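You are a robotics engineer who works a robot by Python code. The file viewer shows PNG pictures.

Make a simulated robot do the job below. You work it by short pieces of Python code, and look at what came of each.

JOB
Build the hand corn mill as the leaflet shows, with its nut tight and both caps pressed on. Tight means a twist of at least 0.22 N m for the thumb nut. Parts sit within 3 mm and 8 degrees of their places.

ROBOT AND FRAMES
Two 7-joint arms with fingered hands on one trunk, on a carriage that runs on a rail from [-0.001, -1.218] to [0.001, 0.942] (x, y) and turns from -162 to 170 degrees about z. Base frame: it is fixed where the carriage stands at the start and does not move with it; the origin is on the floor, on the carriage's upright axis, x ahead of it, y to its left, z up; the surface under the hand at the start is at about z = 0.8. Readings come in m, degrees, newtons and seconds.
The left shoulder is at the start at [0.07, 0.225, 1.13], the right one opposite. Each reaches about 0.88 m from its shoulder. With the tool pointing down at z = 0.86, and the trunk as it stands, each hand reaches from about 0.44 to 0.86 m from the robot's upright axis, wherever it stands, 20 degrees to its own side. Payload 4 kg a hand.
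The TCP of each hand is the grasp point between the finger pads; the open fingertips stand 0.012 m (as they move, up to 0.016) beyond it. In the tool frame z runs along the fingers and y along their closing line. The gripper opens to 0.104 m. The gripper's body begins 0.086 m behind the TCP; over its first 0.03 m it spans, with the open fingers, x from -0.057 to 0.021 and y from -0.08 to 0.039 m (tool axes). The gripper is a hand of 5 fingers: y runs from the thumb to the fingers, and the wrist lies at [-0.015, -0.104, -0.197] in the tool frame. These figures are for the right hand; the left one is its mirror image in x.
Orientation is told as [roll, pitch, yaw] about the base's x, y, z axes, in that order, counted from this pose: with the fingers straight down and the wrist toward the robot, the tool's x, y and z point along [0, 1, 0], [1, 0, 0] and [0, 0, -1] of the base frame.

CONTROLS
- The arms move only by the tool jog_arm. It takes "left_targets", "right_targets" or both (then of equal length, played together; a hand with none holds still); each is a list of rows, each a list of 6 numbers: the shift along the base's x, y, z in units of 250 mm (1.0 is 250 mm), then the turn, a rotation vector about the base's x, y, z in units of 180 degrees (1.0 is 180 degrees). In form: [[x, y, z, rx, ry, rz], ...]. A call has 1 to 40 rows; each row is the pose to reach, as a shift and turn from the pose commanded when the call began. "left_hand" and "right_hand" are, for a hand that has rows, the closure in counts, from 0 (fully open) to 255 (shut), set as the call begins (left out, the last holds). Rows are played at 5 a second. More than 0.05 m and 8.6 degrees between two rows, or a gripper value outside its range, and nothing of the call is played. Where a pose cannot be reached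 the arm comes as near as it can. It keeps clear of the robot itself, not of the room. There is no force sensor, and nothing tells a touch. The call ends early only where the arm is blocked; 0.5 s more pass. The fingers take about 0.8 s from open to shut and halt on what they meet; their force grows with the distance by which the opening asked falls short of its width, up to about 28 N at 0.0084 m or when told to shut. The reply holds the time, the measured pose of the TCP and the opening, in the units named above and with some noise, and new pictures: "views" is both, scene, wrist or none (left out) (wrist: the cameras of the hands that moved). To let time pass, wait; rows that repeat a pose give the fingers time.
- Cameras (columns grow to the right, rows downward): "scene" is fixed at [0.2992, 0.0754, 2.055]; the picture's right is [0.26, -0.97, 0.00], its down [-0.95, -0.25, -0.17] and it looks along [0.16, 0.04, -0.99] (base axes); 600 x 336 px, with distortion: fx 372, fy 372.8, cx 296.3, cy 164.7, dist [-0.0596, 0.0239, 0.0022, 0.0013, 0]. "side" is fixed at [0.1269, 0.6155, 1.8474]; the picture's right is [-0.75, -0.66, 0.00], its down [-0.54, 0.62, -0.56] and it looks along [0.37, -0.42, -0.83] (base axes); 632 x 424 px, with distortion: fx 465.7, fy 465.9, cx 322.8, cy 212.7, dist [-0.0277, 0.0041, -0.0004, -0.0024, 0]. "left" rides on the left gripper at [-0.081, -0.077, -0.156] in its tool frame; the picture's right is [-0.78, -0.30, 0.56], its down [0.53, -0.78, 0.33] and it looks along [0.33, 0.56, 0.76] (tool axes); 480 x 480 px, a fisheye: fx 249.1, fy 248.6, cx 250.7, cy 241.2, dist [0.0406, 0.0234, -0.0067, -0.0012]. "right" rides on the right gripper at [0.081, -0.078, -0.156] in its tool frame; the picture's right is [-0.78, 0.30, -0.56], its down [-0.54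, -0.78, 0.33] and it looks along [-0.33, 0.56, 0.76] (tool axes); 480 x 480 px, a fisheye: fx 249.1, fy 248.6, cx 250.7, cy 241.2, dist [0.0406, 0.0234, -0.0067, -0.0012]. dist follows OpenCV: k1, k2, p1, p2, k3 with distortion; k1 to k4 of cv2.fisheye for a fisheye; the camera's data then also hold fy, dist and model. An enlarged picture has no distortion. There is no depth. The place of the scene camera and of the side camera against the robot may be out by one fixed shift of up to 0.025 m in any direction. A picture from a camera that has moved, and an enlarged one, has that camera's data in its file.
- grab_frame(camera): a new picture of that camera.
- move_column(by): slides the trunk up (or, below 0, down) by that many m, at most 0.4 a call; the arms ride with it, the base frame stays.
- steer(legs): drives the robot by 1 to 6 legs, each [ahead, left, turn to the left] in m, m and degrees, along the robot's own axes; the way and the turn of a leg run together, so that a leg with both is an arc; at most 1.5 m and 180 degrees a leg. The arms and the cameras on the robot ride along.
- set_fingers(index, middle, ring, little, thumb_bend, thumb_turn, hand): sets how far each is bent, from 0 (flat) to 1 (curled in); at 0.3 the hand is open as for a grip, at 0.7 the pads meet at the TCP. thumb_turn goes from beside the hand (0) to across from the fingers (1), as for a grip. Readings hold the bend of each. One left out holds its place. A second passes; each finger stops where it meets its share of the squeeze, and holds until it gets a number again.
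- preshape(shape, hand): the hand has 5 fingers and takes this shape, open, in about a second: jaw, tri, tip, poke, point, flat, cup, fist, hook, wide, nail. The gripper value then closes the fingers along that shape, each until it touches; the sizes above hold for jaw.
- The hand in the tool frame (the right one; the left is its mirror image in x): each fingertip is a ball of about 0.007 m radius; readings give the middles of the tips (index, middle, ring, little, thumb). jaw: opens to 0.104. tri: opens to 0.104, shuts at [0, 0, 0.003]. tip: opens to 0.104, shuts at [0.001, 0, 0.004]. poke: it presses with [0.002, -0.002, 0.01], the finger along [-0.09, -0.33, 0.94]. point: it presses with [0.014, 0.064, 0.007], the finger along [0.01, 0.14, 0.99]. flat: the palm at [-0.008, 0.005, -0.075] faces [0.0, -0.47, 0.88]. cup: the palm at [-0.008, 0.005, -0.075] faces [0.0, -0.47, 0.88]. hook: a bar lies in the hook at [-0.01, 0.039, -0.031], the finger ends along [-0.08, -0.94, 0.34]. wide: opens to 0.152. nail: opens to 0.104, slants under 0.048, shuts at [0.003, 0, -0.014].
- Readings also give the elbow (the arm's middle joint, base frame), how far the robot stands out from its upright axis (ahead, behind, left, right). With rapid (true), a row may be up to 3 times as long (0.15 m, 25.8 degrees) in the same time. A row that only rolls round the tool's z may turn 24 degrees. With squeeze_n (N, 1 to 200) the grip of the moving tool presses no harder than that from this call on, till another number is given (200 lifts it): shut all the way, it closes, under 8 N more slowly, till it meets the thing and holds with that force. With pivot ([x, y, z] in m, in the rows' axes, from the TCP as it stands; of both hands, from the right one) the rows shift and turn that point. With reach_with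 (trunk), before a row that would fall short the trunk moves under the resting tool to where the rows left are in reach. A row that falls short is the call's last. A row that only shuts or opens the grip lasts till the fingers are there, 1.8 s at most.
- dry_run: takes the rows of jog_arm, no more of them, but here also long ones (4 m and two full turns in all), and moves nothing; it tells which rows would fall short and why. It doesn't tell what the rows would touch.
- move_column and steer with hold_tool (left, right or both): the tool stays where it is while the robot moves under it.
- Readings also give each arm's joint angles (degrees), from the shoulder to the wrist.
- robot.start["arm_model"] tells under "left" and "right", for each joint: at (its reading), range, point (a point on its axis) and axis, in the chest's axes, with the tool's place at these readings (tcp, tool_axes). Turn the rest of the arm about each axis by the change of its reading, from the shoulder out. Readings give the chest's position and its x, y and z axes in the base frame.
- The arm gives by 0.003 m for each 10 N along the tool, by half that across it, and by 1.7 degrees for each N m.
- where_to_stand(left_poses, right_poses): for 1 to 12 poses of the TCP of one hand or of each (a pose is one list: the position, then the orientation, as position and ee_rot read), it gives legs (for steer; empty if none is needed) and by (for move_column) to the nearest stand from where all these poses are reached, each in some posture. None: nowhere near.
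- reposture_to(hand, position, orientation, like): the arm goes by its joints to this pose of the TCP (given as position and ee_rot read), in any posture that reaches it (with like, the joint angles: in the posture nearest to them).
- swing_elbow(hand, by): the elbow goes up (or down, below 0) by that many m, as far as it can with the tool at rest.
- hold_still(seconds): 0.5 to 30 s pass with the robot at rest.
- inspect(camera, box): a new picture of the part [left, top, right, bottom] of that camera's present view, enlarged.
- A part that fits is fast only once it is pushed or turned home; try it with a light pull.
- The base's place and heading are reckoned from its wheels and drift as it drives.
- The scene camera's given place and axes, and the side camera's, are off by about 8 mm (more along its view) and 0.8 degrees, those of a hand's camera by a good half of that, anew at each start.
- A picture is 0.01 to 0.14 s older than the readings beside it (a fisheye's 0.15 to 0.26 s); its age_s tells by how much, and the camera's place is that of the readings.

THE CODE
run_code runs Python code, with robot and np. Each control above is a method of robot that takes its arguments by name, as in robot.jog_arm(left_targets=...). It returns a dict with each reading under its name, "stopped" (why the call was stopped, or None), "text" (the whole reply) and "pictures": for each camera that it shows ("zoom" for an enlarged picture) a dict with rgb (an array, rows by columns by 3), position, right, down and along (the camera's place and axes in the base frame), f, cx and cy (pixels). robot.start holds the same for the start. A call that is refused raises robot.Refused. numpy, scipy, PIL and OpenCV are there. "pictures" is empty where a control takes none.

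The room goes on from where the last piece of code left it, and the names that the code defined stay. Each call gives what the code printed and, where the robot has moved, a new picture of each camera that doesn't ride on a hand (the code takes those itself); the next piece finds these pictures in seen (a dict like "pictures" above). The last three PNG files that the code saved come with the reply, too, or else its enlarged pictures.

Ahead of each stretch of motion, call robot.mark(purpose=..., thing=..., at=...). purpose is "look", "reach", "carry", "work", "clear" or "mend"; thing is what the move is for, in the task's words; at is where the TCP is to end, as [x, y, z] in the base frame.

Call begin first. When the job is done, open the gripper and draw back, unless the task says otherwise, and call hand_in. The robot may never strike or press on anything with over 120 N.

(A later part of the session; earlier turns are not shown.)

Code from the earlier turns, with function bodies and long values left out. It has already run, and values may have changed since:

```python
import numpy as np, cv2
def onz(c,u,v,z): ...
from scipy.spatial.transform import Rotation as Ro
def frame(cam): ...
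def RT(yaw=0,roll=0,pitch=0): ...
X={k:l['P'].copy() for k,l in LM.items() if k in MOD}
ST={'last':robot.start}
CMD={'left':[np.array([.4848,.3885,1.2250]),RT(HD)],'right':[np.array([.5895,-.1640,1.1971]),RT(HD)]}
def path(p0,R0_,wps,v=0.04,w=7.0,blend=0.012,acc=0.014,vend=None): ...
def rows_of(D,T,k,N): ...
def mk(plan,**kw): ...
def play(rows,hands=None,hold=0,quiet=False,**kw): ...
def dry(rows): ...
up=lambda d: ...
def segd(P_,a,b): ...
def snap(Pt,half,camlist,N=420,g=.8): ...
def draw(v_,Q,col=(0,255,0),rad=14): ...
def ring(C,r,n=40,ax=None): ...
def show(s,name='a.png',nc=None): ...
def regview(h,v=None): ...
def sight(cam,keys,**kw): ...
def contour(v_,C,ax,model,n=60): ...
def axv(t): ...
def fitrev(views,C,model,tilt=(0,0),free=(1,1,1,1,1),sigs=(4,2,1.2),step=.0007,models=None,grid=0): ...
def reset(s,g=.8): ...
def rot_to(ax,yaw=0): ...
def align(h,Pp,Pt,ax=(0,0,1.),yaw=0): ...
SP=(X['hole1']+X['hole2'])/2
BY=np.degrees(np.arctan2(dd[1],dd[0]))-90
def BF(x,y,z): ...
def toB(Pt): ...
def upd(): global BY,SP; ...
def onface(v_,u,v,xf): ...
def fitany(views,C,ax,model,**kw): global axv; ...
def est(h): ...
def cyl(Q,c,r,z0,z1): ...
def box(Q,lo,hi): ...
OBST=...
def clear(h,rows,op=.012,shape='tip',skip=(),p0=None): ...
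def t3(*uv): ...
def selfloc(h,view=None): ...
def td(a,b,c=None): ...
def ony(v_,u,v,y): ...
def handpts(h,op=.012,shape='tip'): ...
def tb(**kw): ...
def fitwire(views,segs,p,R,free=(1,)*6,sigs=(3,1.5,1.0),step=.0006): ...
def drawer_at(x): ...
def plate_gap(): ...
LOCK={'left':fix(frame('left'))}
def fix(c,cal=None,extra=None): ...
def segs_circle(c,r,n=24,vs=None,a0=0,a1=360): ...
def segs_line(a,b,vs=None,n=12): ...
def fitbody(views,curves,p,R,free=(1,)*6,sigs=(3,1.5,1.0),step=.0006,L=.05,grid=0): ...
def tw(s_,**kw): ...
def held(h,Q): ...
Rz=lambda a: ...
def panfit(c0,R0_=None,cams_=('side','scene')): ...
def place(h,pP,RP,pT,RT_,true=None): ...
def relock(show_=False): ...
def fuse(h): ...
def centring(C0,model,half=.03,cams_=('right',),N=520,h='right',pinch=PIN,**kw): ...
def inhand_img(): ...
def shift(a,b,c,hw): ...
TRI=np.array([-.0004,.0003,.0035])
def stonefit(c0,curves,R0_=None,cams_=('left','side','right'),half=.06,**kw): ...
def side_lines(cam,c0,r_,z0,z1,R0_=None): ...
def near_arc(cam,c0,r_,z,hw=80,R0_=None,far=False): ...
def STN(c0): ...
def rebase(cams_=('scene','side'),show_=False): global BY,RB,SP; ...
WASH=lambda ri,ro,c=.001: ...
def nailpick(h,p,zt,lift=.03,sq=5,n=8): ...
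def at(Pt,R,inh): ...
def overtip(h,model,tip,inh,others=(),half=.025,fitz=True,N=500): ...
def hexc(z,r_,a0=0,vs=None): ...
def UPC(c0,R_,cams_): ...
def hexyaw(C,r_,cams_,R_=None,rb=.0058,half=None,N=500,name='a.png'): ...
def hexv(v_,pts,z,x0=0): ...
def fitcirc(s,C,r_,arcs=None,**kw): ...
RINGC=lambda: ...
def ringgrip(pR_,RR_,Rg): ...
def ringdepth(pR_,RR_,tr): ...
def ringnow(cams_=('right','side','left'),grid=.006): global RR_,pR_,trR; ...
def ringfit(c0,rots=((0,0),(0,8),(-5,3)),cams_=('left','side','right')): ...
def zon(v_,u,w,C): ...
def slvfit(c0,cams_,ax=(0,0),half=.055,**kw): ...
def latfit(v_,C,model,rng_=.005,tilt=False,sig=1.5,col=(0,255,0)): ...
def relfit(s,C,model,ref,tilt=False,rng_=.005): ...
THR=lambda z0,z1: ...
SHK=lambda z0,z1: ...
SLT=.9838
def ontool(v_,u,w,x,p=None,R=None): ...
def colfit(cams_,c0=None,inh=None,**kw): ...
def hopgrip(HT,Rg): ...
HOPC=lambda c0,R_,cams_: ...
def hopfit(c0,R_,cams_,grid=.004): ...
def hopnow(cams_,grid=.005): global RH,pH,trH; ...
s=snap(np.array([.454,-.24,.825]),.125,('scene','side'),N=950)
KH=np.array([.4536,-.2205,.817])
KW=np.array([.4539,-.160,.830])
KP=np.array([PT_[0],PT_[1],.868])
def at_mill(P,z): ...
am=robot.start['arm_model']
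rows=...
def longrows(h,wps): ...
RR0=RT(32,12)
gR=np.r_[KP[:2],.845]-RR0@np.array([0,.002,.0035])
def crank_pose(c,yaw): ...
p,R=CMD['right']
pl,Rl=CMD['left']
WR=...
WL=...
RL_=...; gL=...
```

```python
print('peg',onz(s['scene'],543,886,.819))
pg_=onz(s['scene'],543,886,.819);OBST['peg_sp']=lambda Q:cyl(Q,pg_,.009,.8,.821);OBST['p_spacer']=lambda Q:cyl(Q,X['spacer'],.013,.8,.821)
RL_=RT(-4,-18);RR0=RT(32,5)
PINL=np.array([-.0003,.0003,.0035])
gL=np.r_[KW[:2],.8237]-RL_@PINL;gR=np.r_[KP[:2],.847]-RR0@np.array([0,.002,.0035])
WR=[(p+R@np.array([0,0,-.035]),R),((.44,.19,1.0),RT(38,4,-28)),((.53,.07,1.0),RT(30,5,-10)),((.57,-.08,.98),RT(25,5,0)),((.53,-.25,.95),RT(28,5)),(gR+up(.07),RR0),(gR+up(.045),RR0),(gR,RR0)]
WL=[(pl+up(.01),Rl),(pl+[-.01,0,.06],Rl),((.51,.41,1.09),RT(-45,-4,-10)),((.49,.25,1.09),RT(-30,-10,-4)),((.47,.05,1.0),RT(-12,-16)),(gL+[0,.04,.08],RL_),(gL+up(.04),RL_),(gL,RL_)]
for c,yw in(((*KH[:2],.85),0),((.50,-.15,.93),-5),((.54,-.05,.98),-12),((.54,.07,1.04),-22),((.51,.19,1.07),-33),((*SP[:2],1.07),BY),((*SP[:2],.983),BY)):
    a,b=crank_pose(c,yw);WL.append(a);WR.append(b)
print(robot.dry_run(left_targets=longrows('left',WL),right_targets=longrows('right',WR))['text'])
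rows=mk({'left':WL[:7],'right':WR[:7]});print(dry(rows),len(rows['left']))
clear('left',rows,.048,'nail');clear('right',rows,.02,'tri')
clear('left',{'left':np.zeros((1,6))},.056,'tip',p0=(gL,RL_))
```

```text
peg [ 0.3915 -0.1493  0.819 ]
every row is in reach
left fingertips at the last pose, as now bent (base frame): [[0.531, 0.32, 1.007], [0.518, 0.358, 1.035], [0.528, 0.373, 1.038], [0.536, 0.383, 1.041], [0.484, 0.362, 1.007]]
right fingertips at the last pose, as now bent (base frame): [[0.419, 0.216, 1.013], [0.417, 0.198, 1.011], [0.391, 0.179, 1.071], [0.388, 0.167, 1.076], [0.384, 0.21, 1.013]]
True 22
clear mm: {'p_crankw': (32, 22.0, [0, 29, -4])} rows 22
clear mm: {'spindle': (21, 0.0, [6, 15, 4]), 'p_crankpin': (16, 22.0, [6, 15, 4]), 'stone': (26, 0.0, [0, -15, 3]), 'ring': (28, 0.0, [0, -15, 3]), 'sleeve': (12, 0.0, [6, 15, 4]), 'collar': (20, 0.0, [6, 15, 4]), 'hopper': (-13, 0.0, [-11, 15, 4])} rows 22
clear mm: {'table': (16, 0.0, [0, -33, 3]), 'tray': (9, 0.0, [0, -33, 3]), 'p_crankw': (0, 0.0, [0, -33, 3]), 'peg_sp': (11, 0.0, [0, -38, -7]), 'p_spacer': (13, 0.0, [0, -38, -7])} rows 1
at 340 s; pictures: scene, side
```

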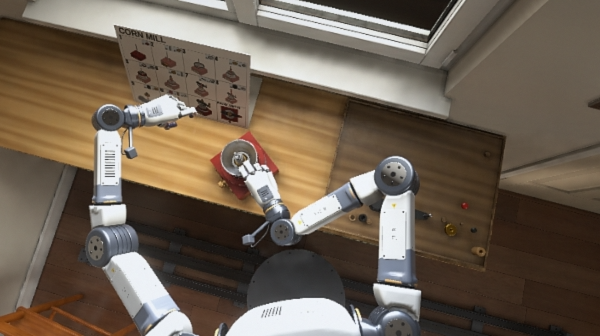

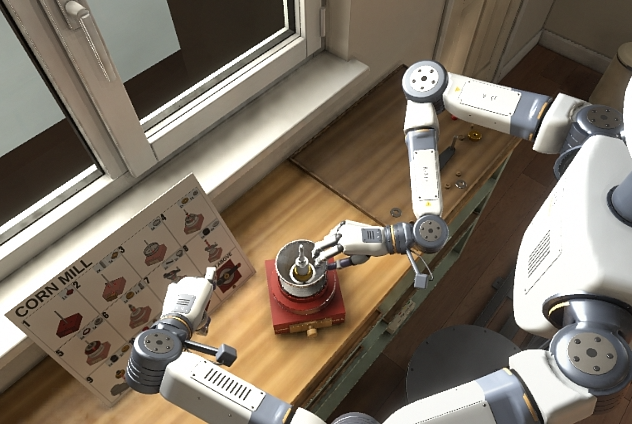

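```python
sh=snap(np.r_[SP[:2],SLT],.014,('side','left'),N=500);show(sh,'b.png')
u=R[:,1]*[1,1,0];u/=np.linalg.norm(u)
WR[0]=(p+.04*(up(np.cos(np.radians(27)))-u*np.sin(np.radians(27))),R);WR[1]=((.425,.19,1.01),WR[1][1])
LOCK.pop('left',None)
rows=mk({'left':WL[:7],'right':WR[:7]},blend=.008,vend=.006);assert dry(rows)
robot.mark(purpose='reach', thing='crank', at=gR.tolist())
play(rows,{'right':200})
r=robot.preshape(shape='tip',hand='left');ST['last']=r
rows=mk({'left':[(gL+up(.02),RL_)],'right':[(gR+up(.027),RR0)]},v=.007)
play(rows,{'left':118,'right':195},hold=2)
eL,RLt=fuse('left');eR,RRt=fuse('right');print(ST['last']['left_fingertips'],ST['last']['right_fingertips'])
s=snap(KW+up(-.005),.04,('left','right','scene'),N=640);show(s,'a.png')
s3=snap(KP+up(-.02),.04,('right','left','side'),N=640);show(s3,'c.png')
```

```text
t=344.9 left p [ 452.3 -159.8  866.2] rot [-18.0, 0.1, -4.4] err [-1.4 -1.2 -0.7] [ 0.   0.1 -0.4] open 0.0483 q [ 61 -16 -92  87  28 -71  86] el [0.29 0.23 1.04]
t=344.9 right p [ 451.4 -328.3  894.9] rot [4.9, 0.0, 31.9] err [-0.8 -1.1 -0.6] [-0.1 -0.1 -0.1] open 0.0216 q [ 103  128 -116  125   88  -47  -14] el [ 0.08 -0.51  1.14]
t=347.1 left p [ 452.8 -160.2  847.4] rot [-18.0, 0.0, -4.4] err [-0.9 -1.6  0.5] [-0.   0.  -0.4] open 0.0555 q [ 58 -16 -93  85  26 -70  86] el [0.27 0.23 1.02]
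t=347.1 right p [ 452.2 -326.6  877.1] rot [4.9, 0.0, 31.9] err [ 0.   0.6 -0.4] [-0.1 -0.1 -0.1] open 0.0236 q [ 103  128 -119  124   87  -44  -15] el [ 0.08 -0.51  1.14]
[[0.0003, 0.0335, 0.0038], [0.0089, -0.0038, -0.047], [0.0245, -0.0079, -0.0545], [0.0369, -0.0078, -0.0625], [0.0008, -0.0365, 0.0032]] [[0.0085, 0.0195, 0.0037], [-0.0085, 0.0191, 0.004], [-0.0245, -0.007, -0.0549], [-0.0366, -0.0077, -0.0622], [0.0005, -0.0206, 0.0031]]
at 347 s; pictures: scene, side, b.png, a.png, c.png
```

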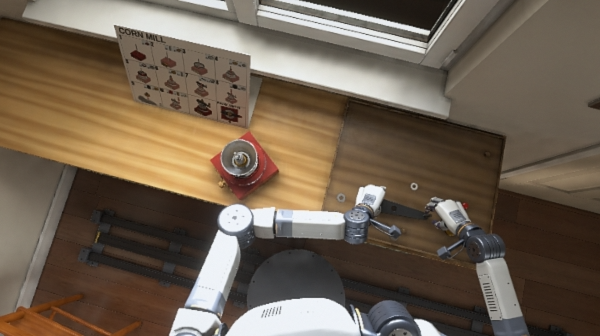

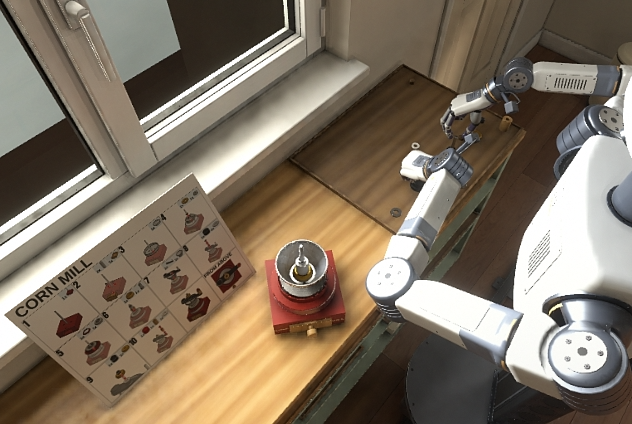

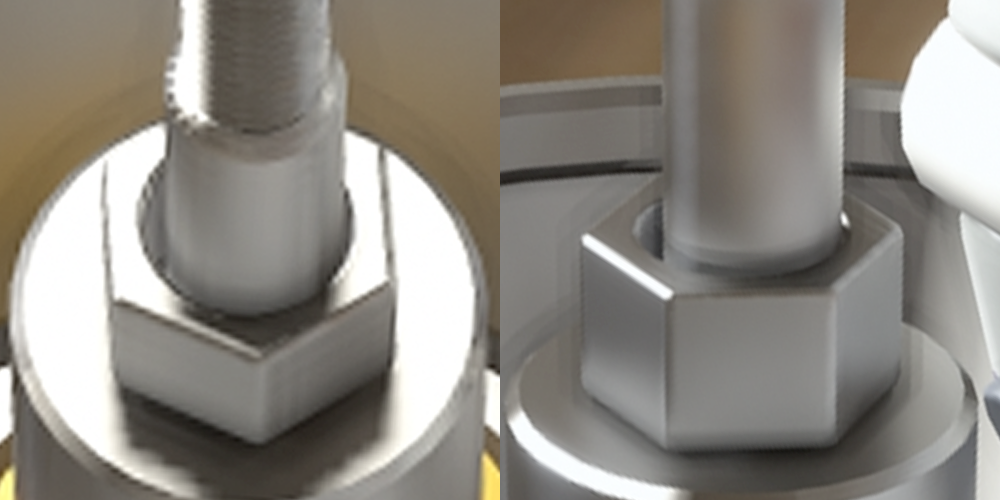

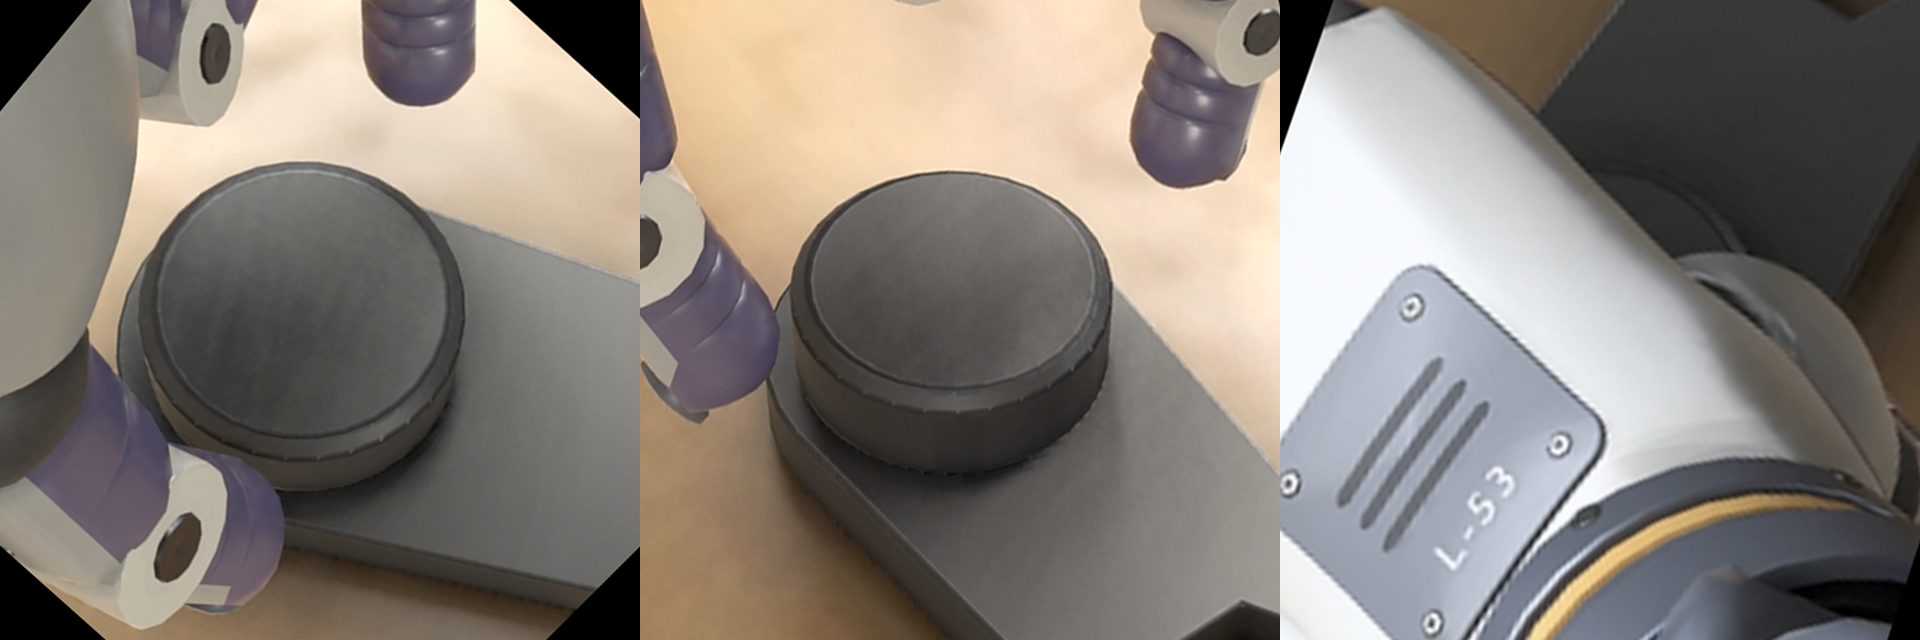

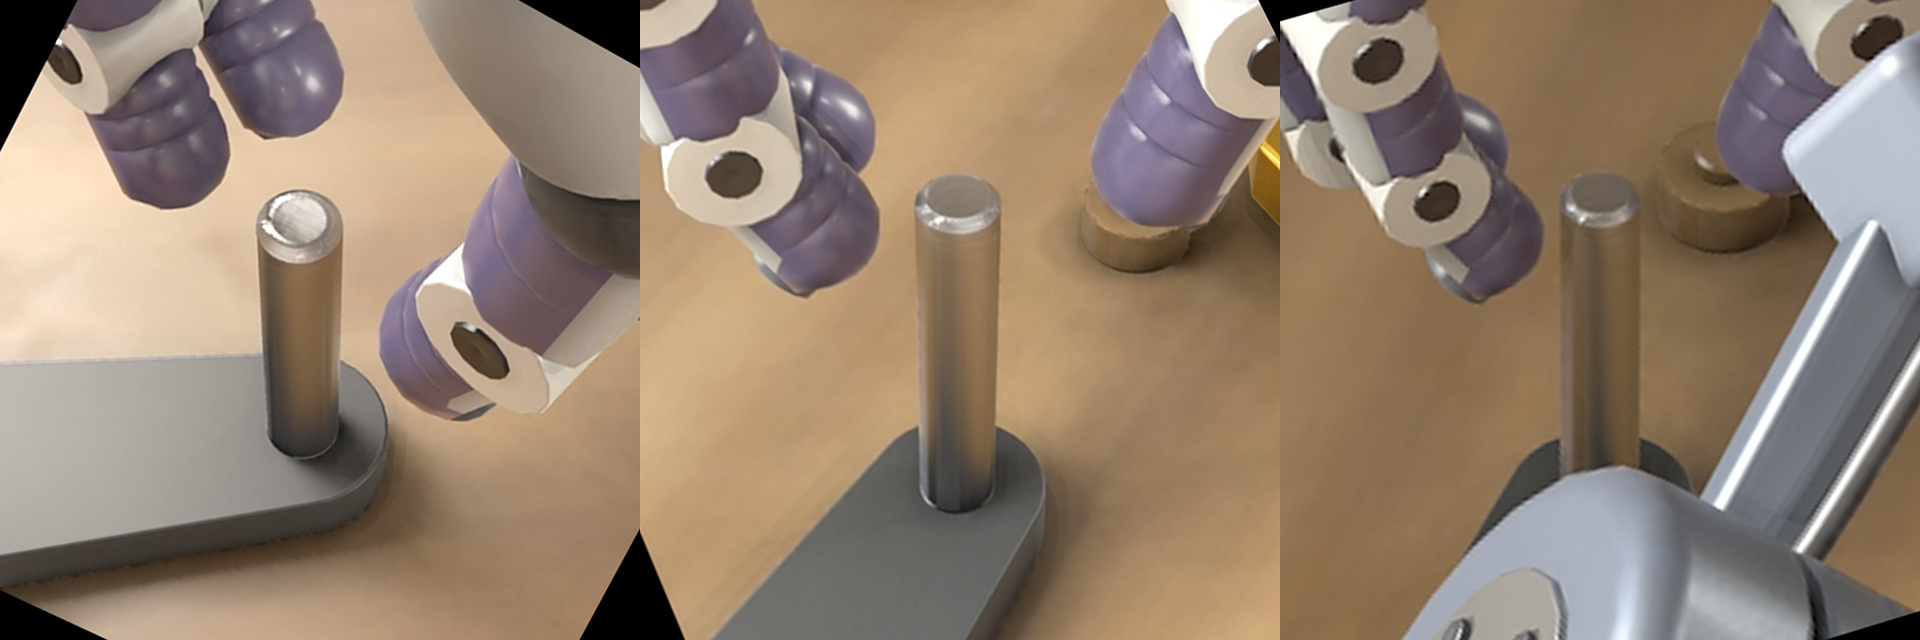

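```python
hexv(sh['side'],[(105,165),(395,284),(113,303),(383,150)],SLT);hexv(sh['left'],[(582,236),(903,228)],SLT,500)
WGT=[('c',.0178,0),('c',.02,-.002),('c',.02,-.013,[(180,50)])];PINM=[('c',.0036,0),('c',.005,-.0014),('s',.005,-.048,-.004),('c',.005,-.053,[(180,70)])]
def owncentre(h,C0,model,pinch,half,cams_=(),name='a.png',N=640,zc=0):
    e,R=fuse(h);s=snap(C0+up(zc),half,(h,)+tuple(cams_),N=N)
    C,_=fitrev({h:s[h]},C0,model,free=(1,1,0,0,0),sigs=(8,4,1.5),step=.0005,grid=.004)
    T=np.array(ST['last'][h+'_fingertips'])@R.T+e
    for v_ in s.values():
        for i in(0,1,4):
            w=T[i]-v_['position'];draw(v_,ring(T[i],.0072,16,w/np.linalg.norm(w)),(255,0,0))
    pz=e+R@pinch;yv=R[:,1]*[1,1,0];yv/=np.linalg.norm(yv);xv=np.cross(up(1.),yv);d=C-pz
    print(h,'part-model',np.round((C-C0)*1e3,1),'| part from pinch: left',round(d@xv*1e3,1),'ahead',round(d@yv*1e3,1),'top above',round(d[2]*1e3,1),'| world',np.round(d*1e3,1),'| err',np.round((e-CMD[h][0])*1e3,1))
    show(s,name);return d
dL=owncentre('left',KW,WGT,PINL*[0,1,1]+[.0004,-.0012,0],.045,('right',),'a.png',zc=.005)
dR=owncentre('right',np.r_[KP[:2],.8703],PINM,np.array([0,.002,.0035]),.04,('left',),'b.png',zc=-.012)
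```

```text
centre [469.1 290.  983.8] r 8.99 yaw world 20.3 yaw to base -1.5
centre [469.  289.  983.8] r 9.07 yaw world 19.6 yaw to base -2.1
left part-model [0.2 2.4 0. ] | part from pinch: left 3.5 ahead 1.9 top above -13.4 | world [  2.2   3.4 -13.4] | err [-0.8 -1.7 -0.1]
right part-model [1.  2.3 0. ] | part from pinch: left 1.1 ahead 2.3 top above -3.7 | world [ 1.4  2.1 -3.7] | err [-0.4  0.1  0. ]
at 347 s; pictures: a.png, b.png
```

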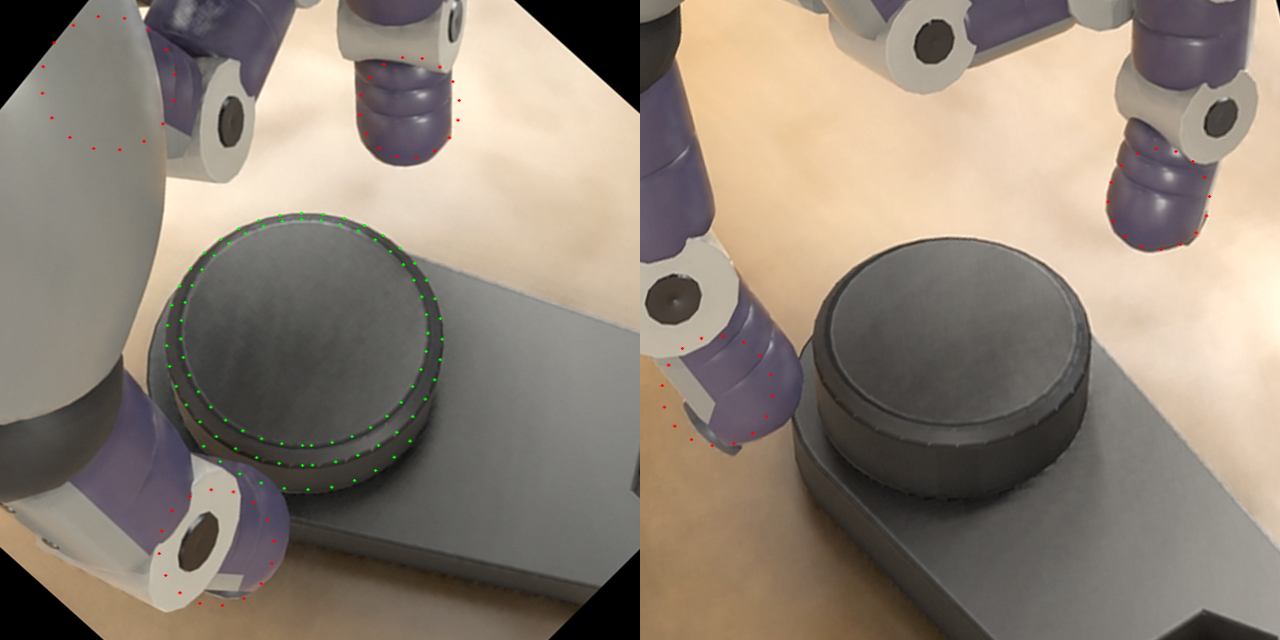

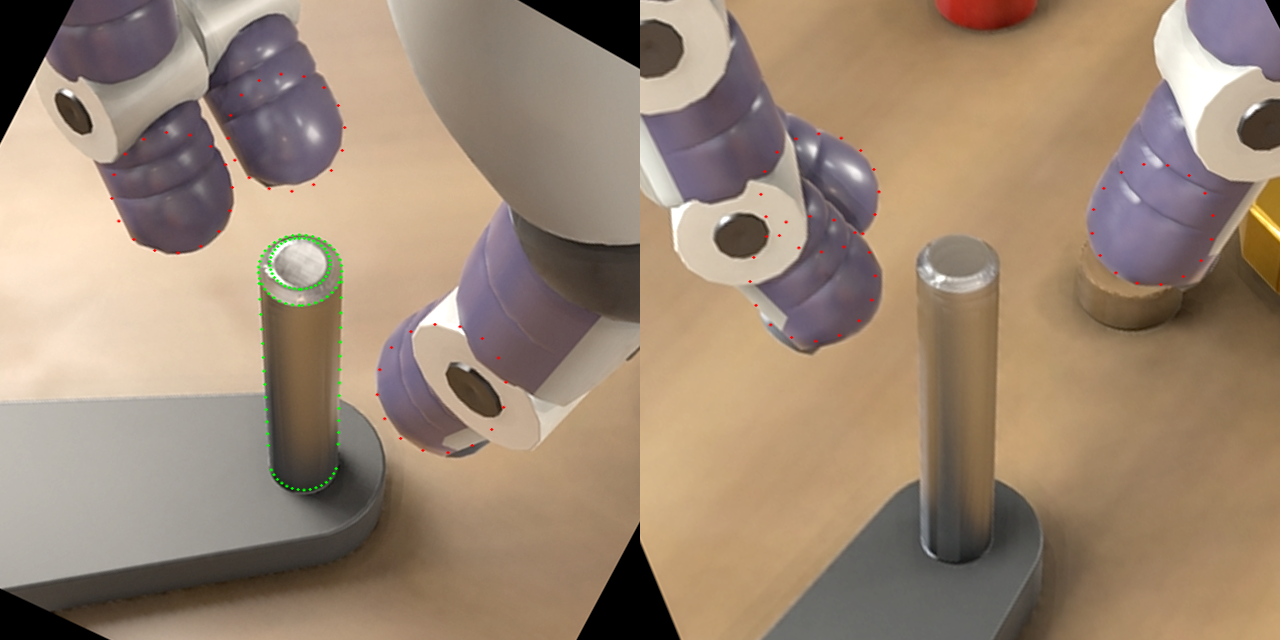

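```python
pl,Rl=CMD['left'];p,R=CMD['right'];aL=np.array([.0012,.0033,0]);aR=np.array([.0012,.0020,0])
rows=mk({'left':[(pl+aL+up(-.007),None),(pl+aL+up(-.0197),None)],'right':[(p+aR+up(-.009),None),(p+aR+up(-.027),None)]},v=.008,blend=.002);assert dry(rows)
play(rows,hold=2)
KW=KW+[.0002,.0024,0];KP=KP+[.0008,.0023,0];KH=KH+[.0005,.0023,0]
dL=owncentre('left',KW,WGT,np.array([.0004,0,.0035]),.045,('right',),'a.png',zc=-.005)
dR=owncentre('right',np.r_[KP[:2],.8703],PINM,np.array([0,.002,.0035]),.04,('left',),'b.png',zc=-.02)
```

```text
t=348.4 left p [ 456.  -154.4  826.7] rot [-18.0, 0.0, -4.4] err [ 1.1  0.9 -0.5] [-0.   0.  -0.4] open 0.056 q [ 54 -15 -91  84  22 -69  83] el [0.26 0.23 1.  ]
t=348.4 right p [ 451.1 -324.1  851.7] rot [5.0, 0.1, 31.9] err [-2.3  1.1  1.2] [-0.1  0.1 -0.1] open 0.0236 q [ 104  126 -124  122   84  -40  -15] el [ 0.09 -0.51  1.13]
left part-model [ 0.6 -0.1  0. ] | part from pinch: left -2.3 ahead 0.3 top above 6.4 | world [ 0.1 -2.3  6.4] | err [-0.3  0.6 -0.1]
right part-model [-0.3 -0.2  0. ] | part from pinch: left -1.2 ahead 0.9 top above 22.9 | world [ 1.4 -0.5 22.9] | err [-2.1  0.7  0.4]
at 348 s; pictures: scene, side, a.png, b.png
```

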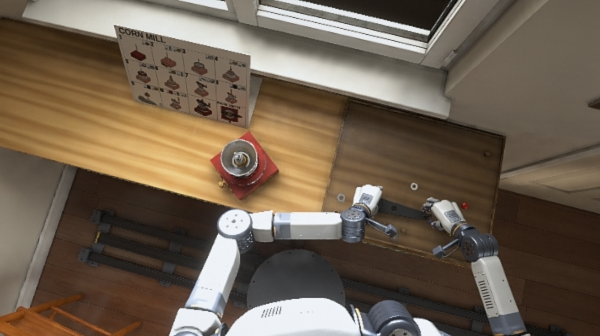

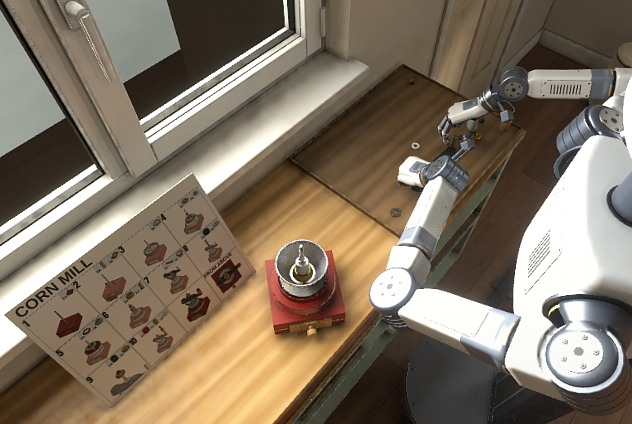

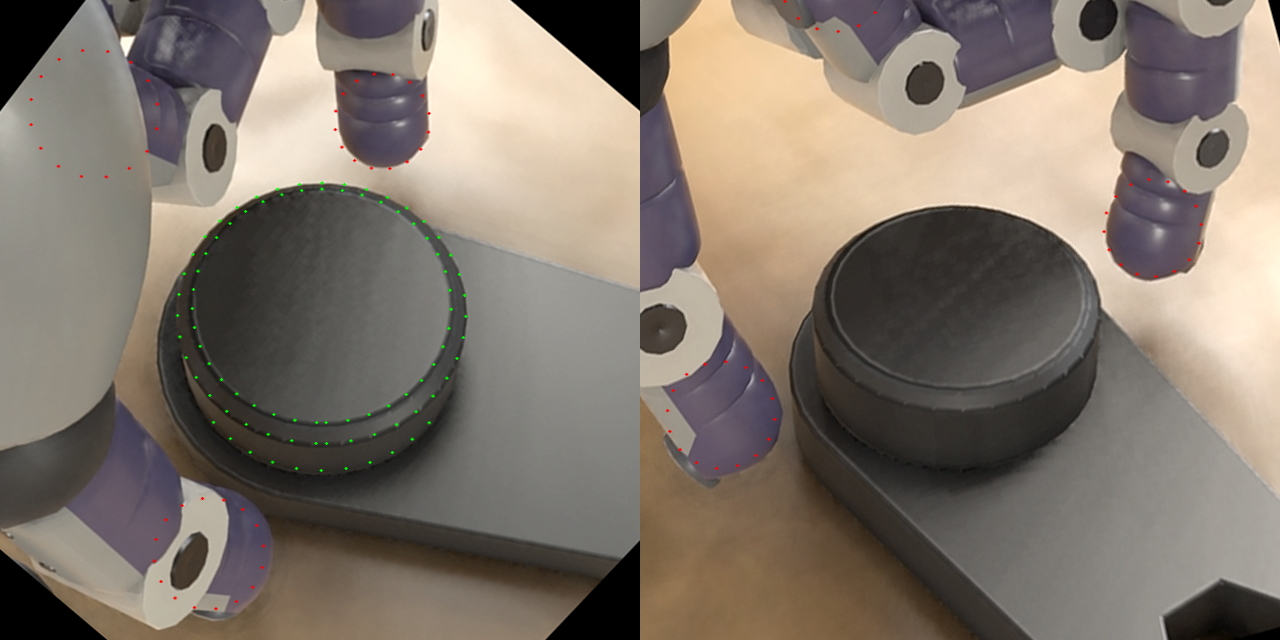

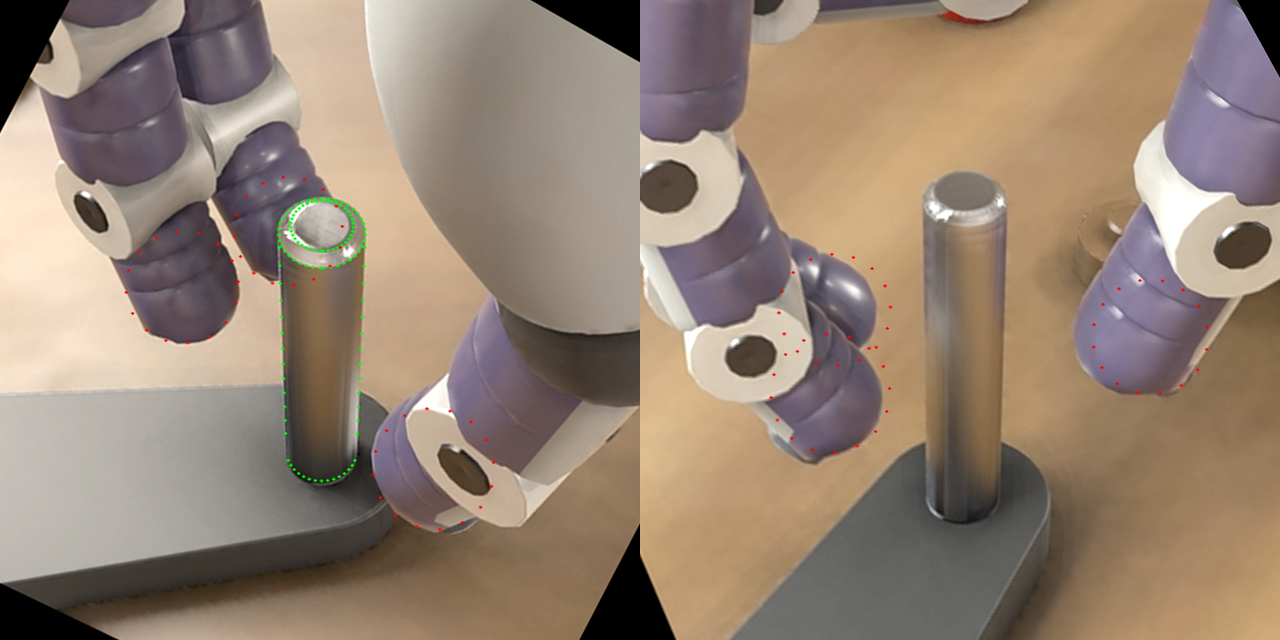

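```python
pl,Rl=CMD['left'];p,R=CMD['right']
play(mk({'left':[(pl+[0,-.0024,-.0003],None)],'right':[(p+[.0007,-.0007,0],None)]},v=.004),hold=2)
dL=owncentre('left',KW,WGT,np.array([.0004,0,.0035]),.045,('right',),'a.png',zc=-.005)
dR=owncentre('right',np.r_[KP[:2],.8703],PINM,np.array([0,.002,.0035]),.04,('left',),'b.png',zc=-.02)
```

```text
t=349.1 left p [ 455.  -156.7  826.2] rot [-18.0, 0.0, -4.3] err [ 0.1  1.  -0.7] [ 0.  -0.  -0.3] open 0.056 q [ 54 -15 -91  84  22 -68  83] el [0.26 0.23 1.  ]
t=349.1 right p [ 452.3 -325.9  850.9] rot [5.0, 0.1, 31.9] err [-1.8 -0.   0.4] [-0.1  0.1 -0.1] open 0.0236 q [ 104  126 -124  122   85  -40  -15] el [ 0.09 -0.51  1.13]
left part-model [-0.1 -0.   0. ] | part from pinch: left -0.7 ahead -0.9 top above 6.9 | world [-0.9 -0.6  6.9] | err [ 0.1  1.4 -0.4]
right part-model [ 0.1 -0.9  0. ] | part from pinch: left 0.1 ahead -0.0 top above 23.0 | world [-0.1  0.  23. ] | err [-0.9  0.1  0.3]
at 349 s; pictures: scene, side, a.png, b.png
```

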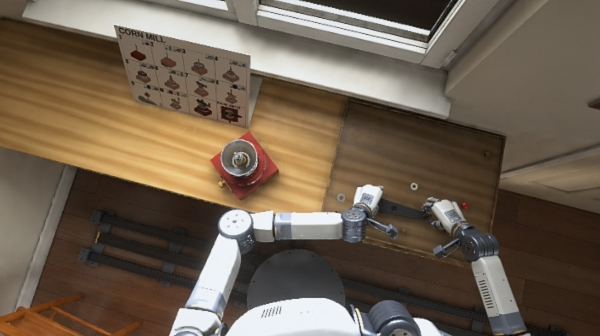

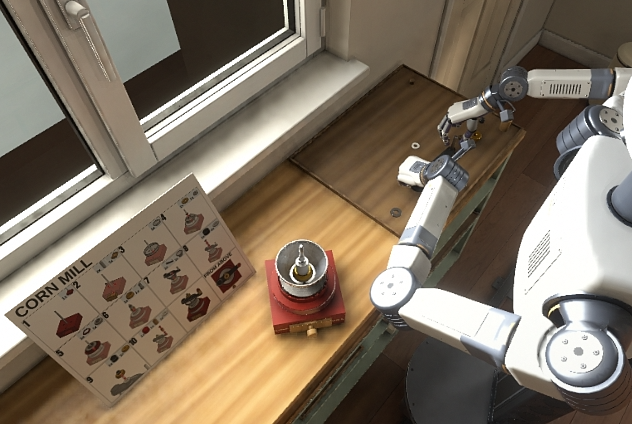

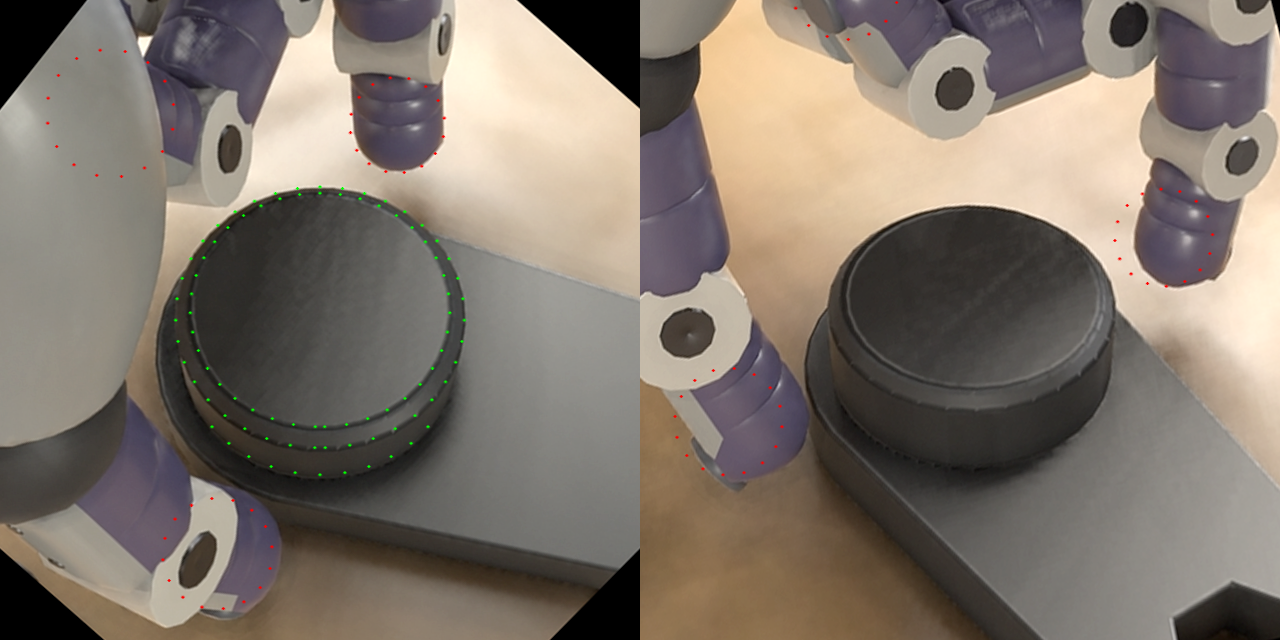

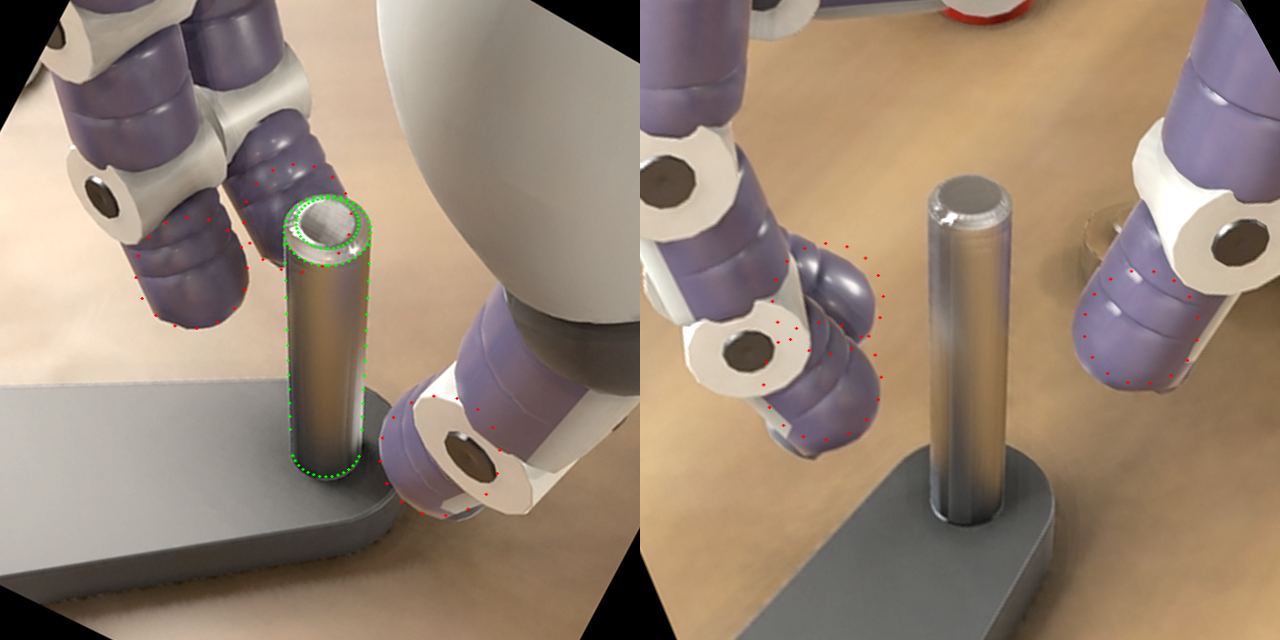

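```python
r=play({'left':np.zeros((3,6)),'right':np.zeros((3,6))},{'left':255,'right':255},squeeze_n=16)
print(r['left_fingertips'][0::4],r['right_fingertips'][0:2],r['right_fingertips'][4])
def wgtnow(c0,name='a.png'):
    e,R=fuse('left');s=snap(c0+up(-.005),.045,('left','right'),N=640)
    C,ax=fitrev({'left':s['left']},c0,WGT,free=(1,1,1,0,0),sigs=(5,2.5,1.2),step=.0004)
    print('weight in hand',np.round(R.T@(C-e)*1e3,1),'open',ST['last']['left_opening']);show(s,name);return R.T@(C-e)
iw=wgtnow(KW,'b.png');FL0=frame('left')['rgb'].copy()
assert r['left_opening']>.03
robot.mark(purpose='carry', thing='crank', at=[0.403,0.208,1.017])
for k in('p_crankw','p_crankpin'): OBST.pop(k)
play(mk({h:[(CMD[h][0]+up(.025),None)] for h in('left','right')},v=.008),hold=2)
e,R=est('left')[:2];iw=wgtnow(e+R@iw)
```

```text
t=351.3 left p [ 455.7 -157.   828.1] rot [-18.0, -0.1, -4.2] err [0.8 0.7 1.2] [-0.  -0.1 -0.2] open 0.0346 q [ 54 -15 -91  84  22 -68  83] el [0.26 0.23 1.  ]
t=351.3 right p [ 452.1 -326.3  850.7] rot [4.9, 0.0, 31.9] err [-2.  -0.4  0.2] [-0.1 -0.1 -0.1] open 0.0 q [ 104  126 -124  122   84  -40  -15] el [ 0.09 -0.51  1.13]
[[0.0002, 0.0226, 0.004], [-0.0006, -0.0268, 0.0026]] [[0.0096, 0.0033, 0.0036], [-0.0083, 0.0014, 0.0011]] [-0.0012, -0.0067, 0.0018]
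weight in hand [-2.9 -2.2 -5.7] open 0.0346
t=352.6 left p [ 454.2 -156.8  850.8] rot [-17.8, 0.0, -4.1] err [-0.7  0.9 -1.1] [ 0.2 -0.  -0.1] open 0.0326 q [ 55 -16 -89  86  24 -72  82] el [0.27 0.23 1.01]
t=352.6 right p [ 452.8 -326.3  874.8] rot [4.9, 0.2, 32.0] err [-1.3 -0.4 -0.7] [-0.2  0.1  0. ] open 0.0 q [ 104  127 -120  124   86  -44  -14] el [ 0.08 -0.51  1.13]
weight in hand [-0.7  0.1 -1.2] open 0.0326
at 353 s; pictures: scene, side, b.png, a.png
```

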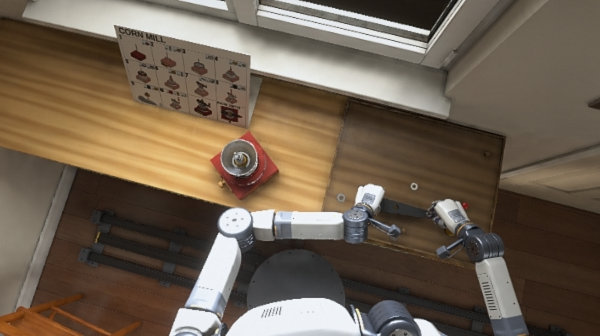

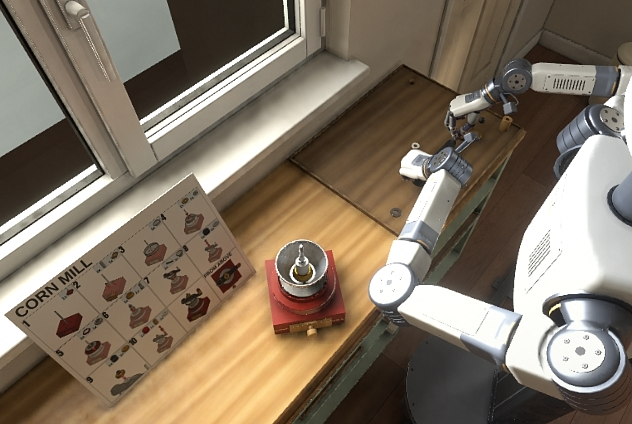

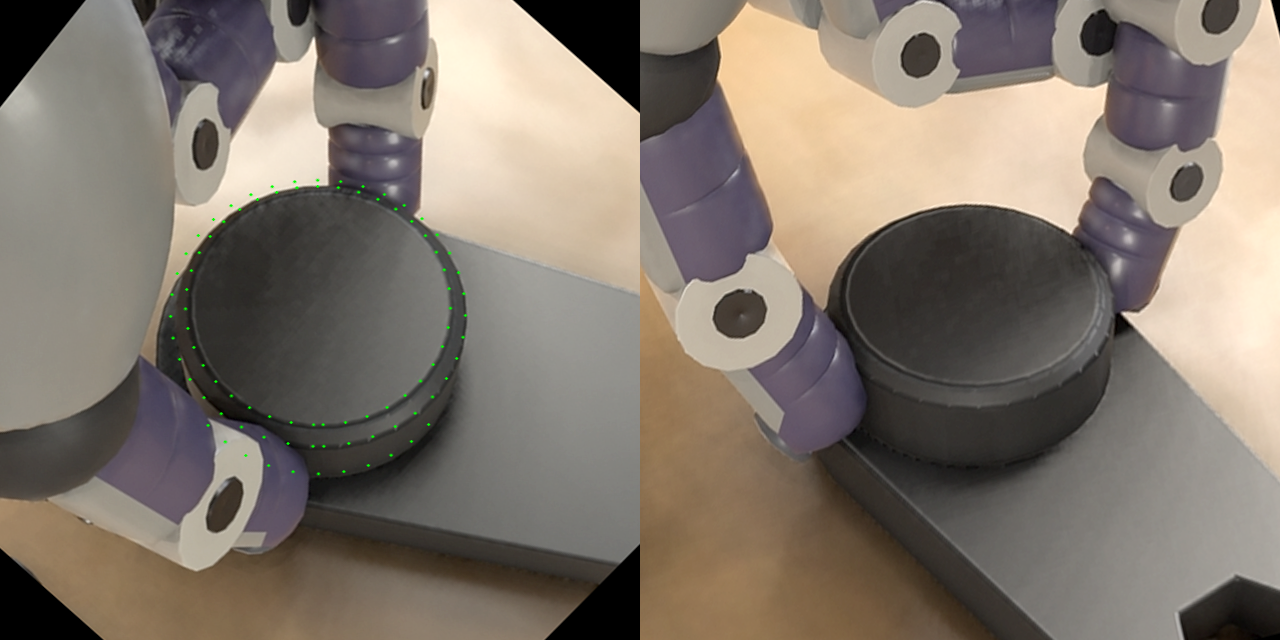

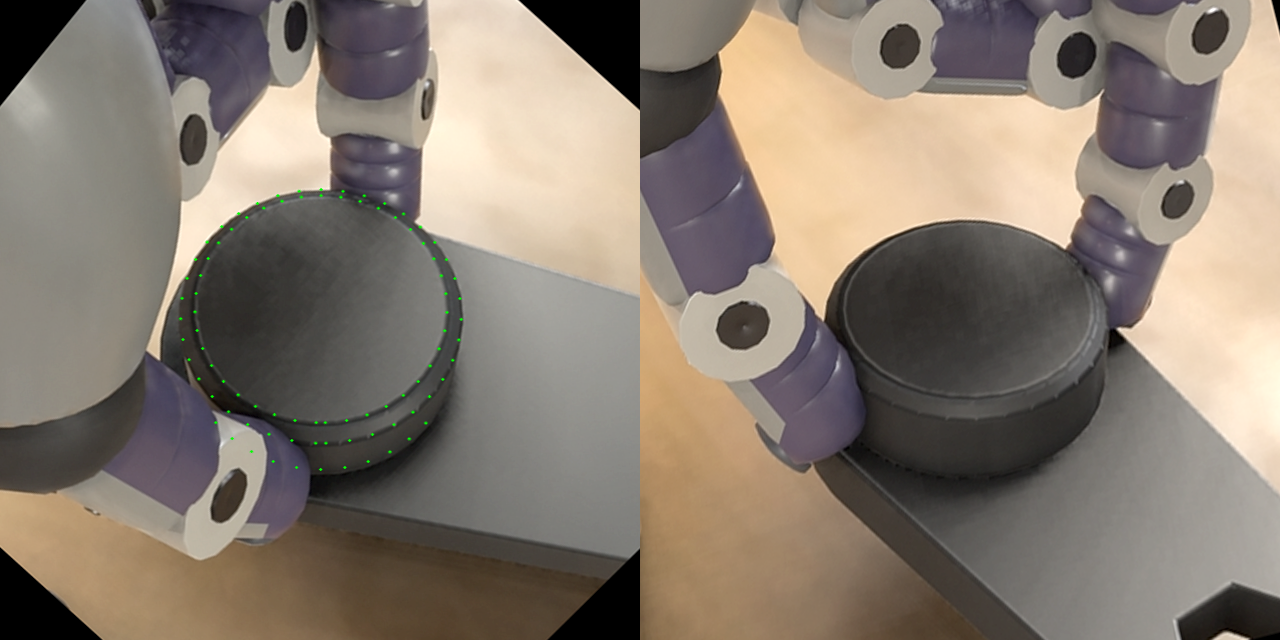

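```python
KC=[KH+up(.025),0.]   # where the hole's top centre is thought to be, and the crank's turn
def crankrows(wps,**kw):
    """wps: (hole position, turn about z from the tray heading[, extra rotation])"""
    c0=KC[0];D,T,k=path(c0,np.eye(3),[(np.array(w[0],float),(w[2] if len(w)>2 else np.eye(3))@Rz(w[1]-KC[1])) for w in wps],**kw)
    N=max(1,int(np.ceil(T[-1])));x=rows_of(D,T,k,N);out={}
    for h in('left','right'):
        Rs=Ro.from_rotvec(x[:,3:]*np.pi);a=CMD[h][0]-c0;out[h]=np.c_[x[:,:3]+(Rs.apply(a)-a)/.25,x[:,3:]]
    return out
def crankgo(wps,hold=2,**kw):
    rows=crankrows(wps,**kw);assert dry(rows);play(rows,hold=hold);KC[0]=np.array(wps[-1][0],float);KC[1]=wps[-1][1]
def slipview(name='a.png'):
    e,R=fuse('left');c=e+R@np.array([-.001,0,-.002]);s=snap(c+up(-.005),.035,('left','right'),N=700);show(s,name);return s
s0=slipview('b.png')
crankgo([(KC[0]+[.02,.03,.02],-1),((.53,-.07,.885),-9)],v=.03,w=4)
s1=slipview();print(ST['last']['left_fingertips'][0::4],ST['last']['right_fingertips'])
```

```text
t=354.8 left p [541.  -11.3 895. ] rot [-17.9, 0.0, -12.6] err [ 0.8 -0.9  0.1] [ 0.1 -0.   0.4] open 0.0325 q [ 69   3 -84  86  50 -56  58] el [0.28 0.35 1.07]
t=354.8 right p [ 512.9 -177.5  918.2] rot [5.0, 0.0, 23.0] err [-0.2 -1.1 -0.3] [ 0. -0.  0.] open 0.0 q [ 110   99 -125  134   54  -50   48] el [ 0.25 -0.51  1.16]
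[[0.0002, 0.0226, 0.004], [0.0014, -0.0255, 0.0028]] [[0.0081, -0.001, 0.0022], [-0.0109, -0.0011, 0.0009], [-0.0249, -0.0044, -0.0653], [-0.0376, -0.0064, -0.0701], [-0.0017, -0.0031, 0.0013]]
at 355 s; pictures: scene, side, b.png, a.png
```

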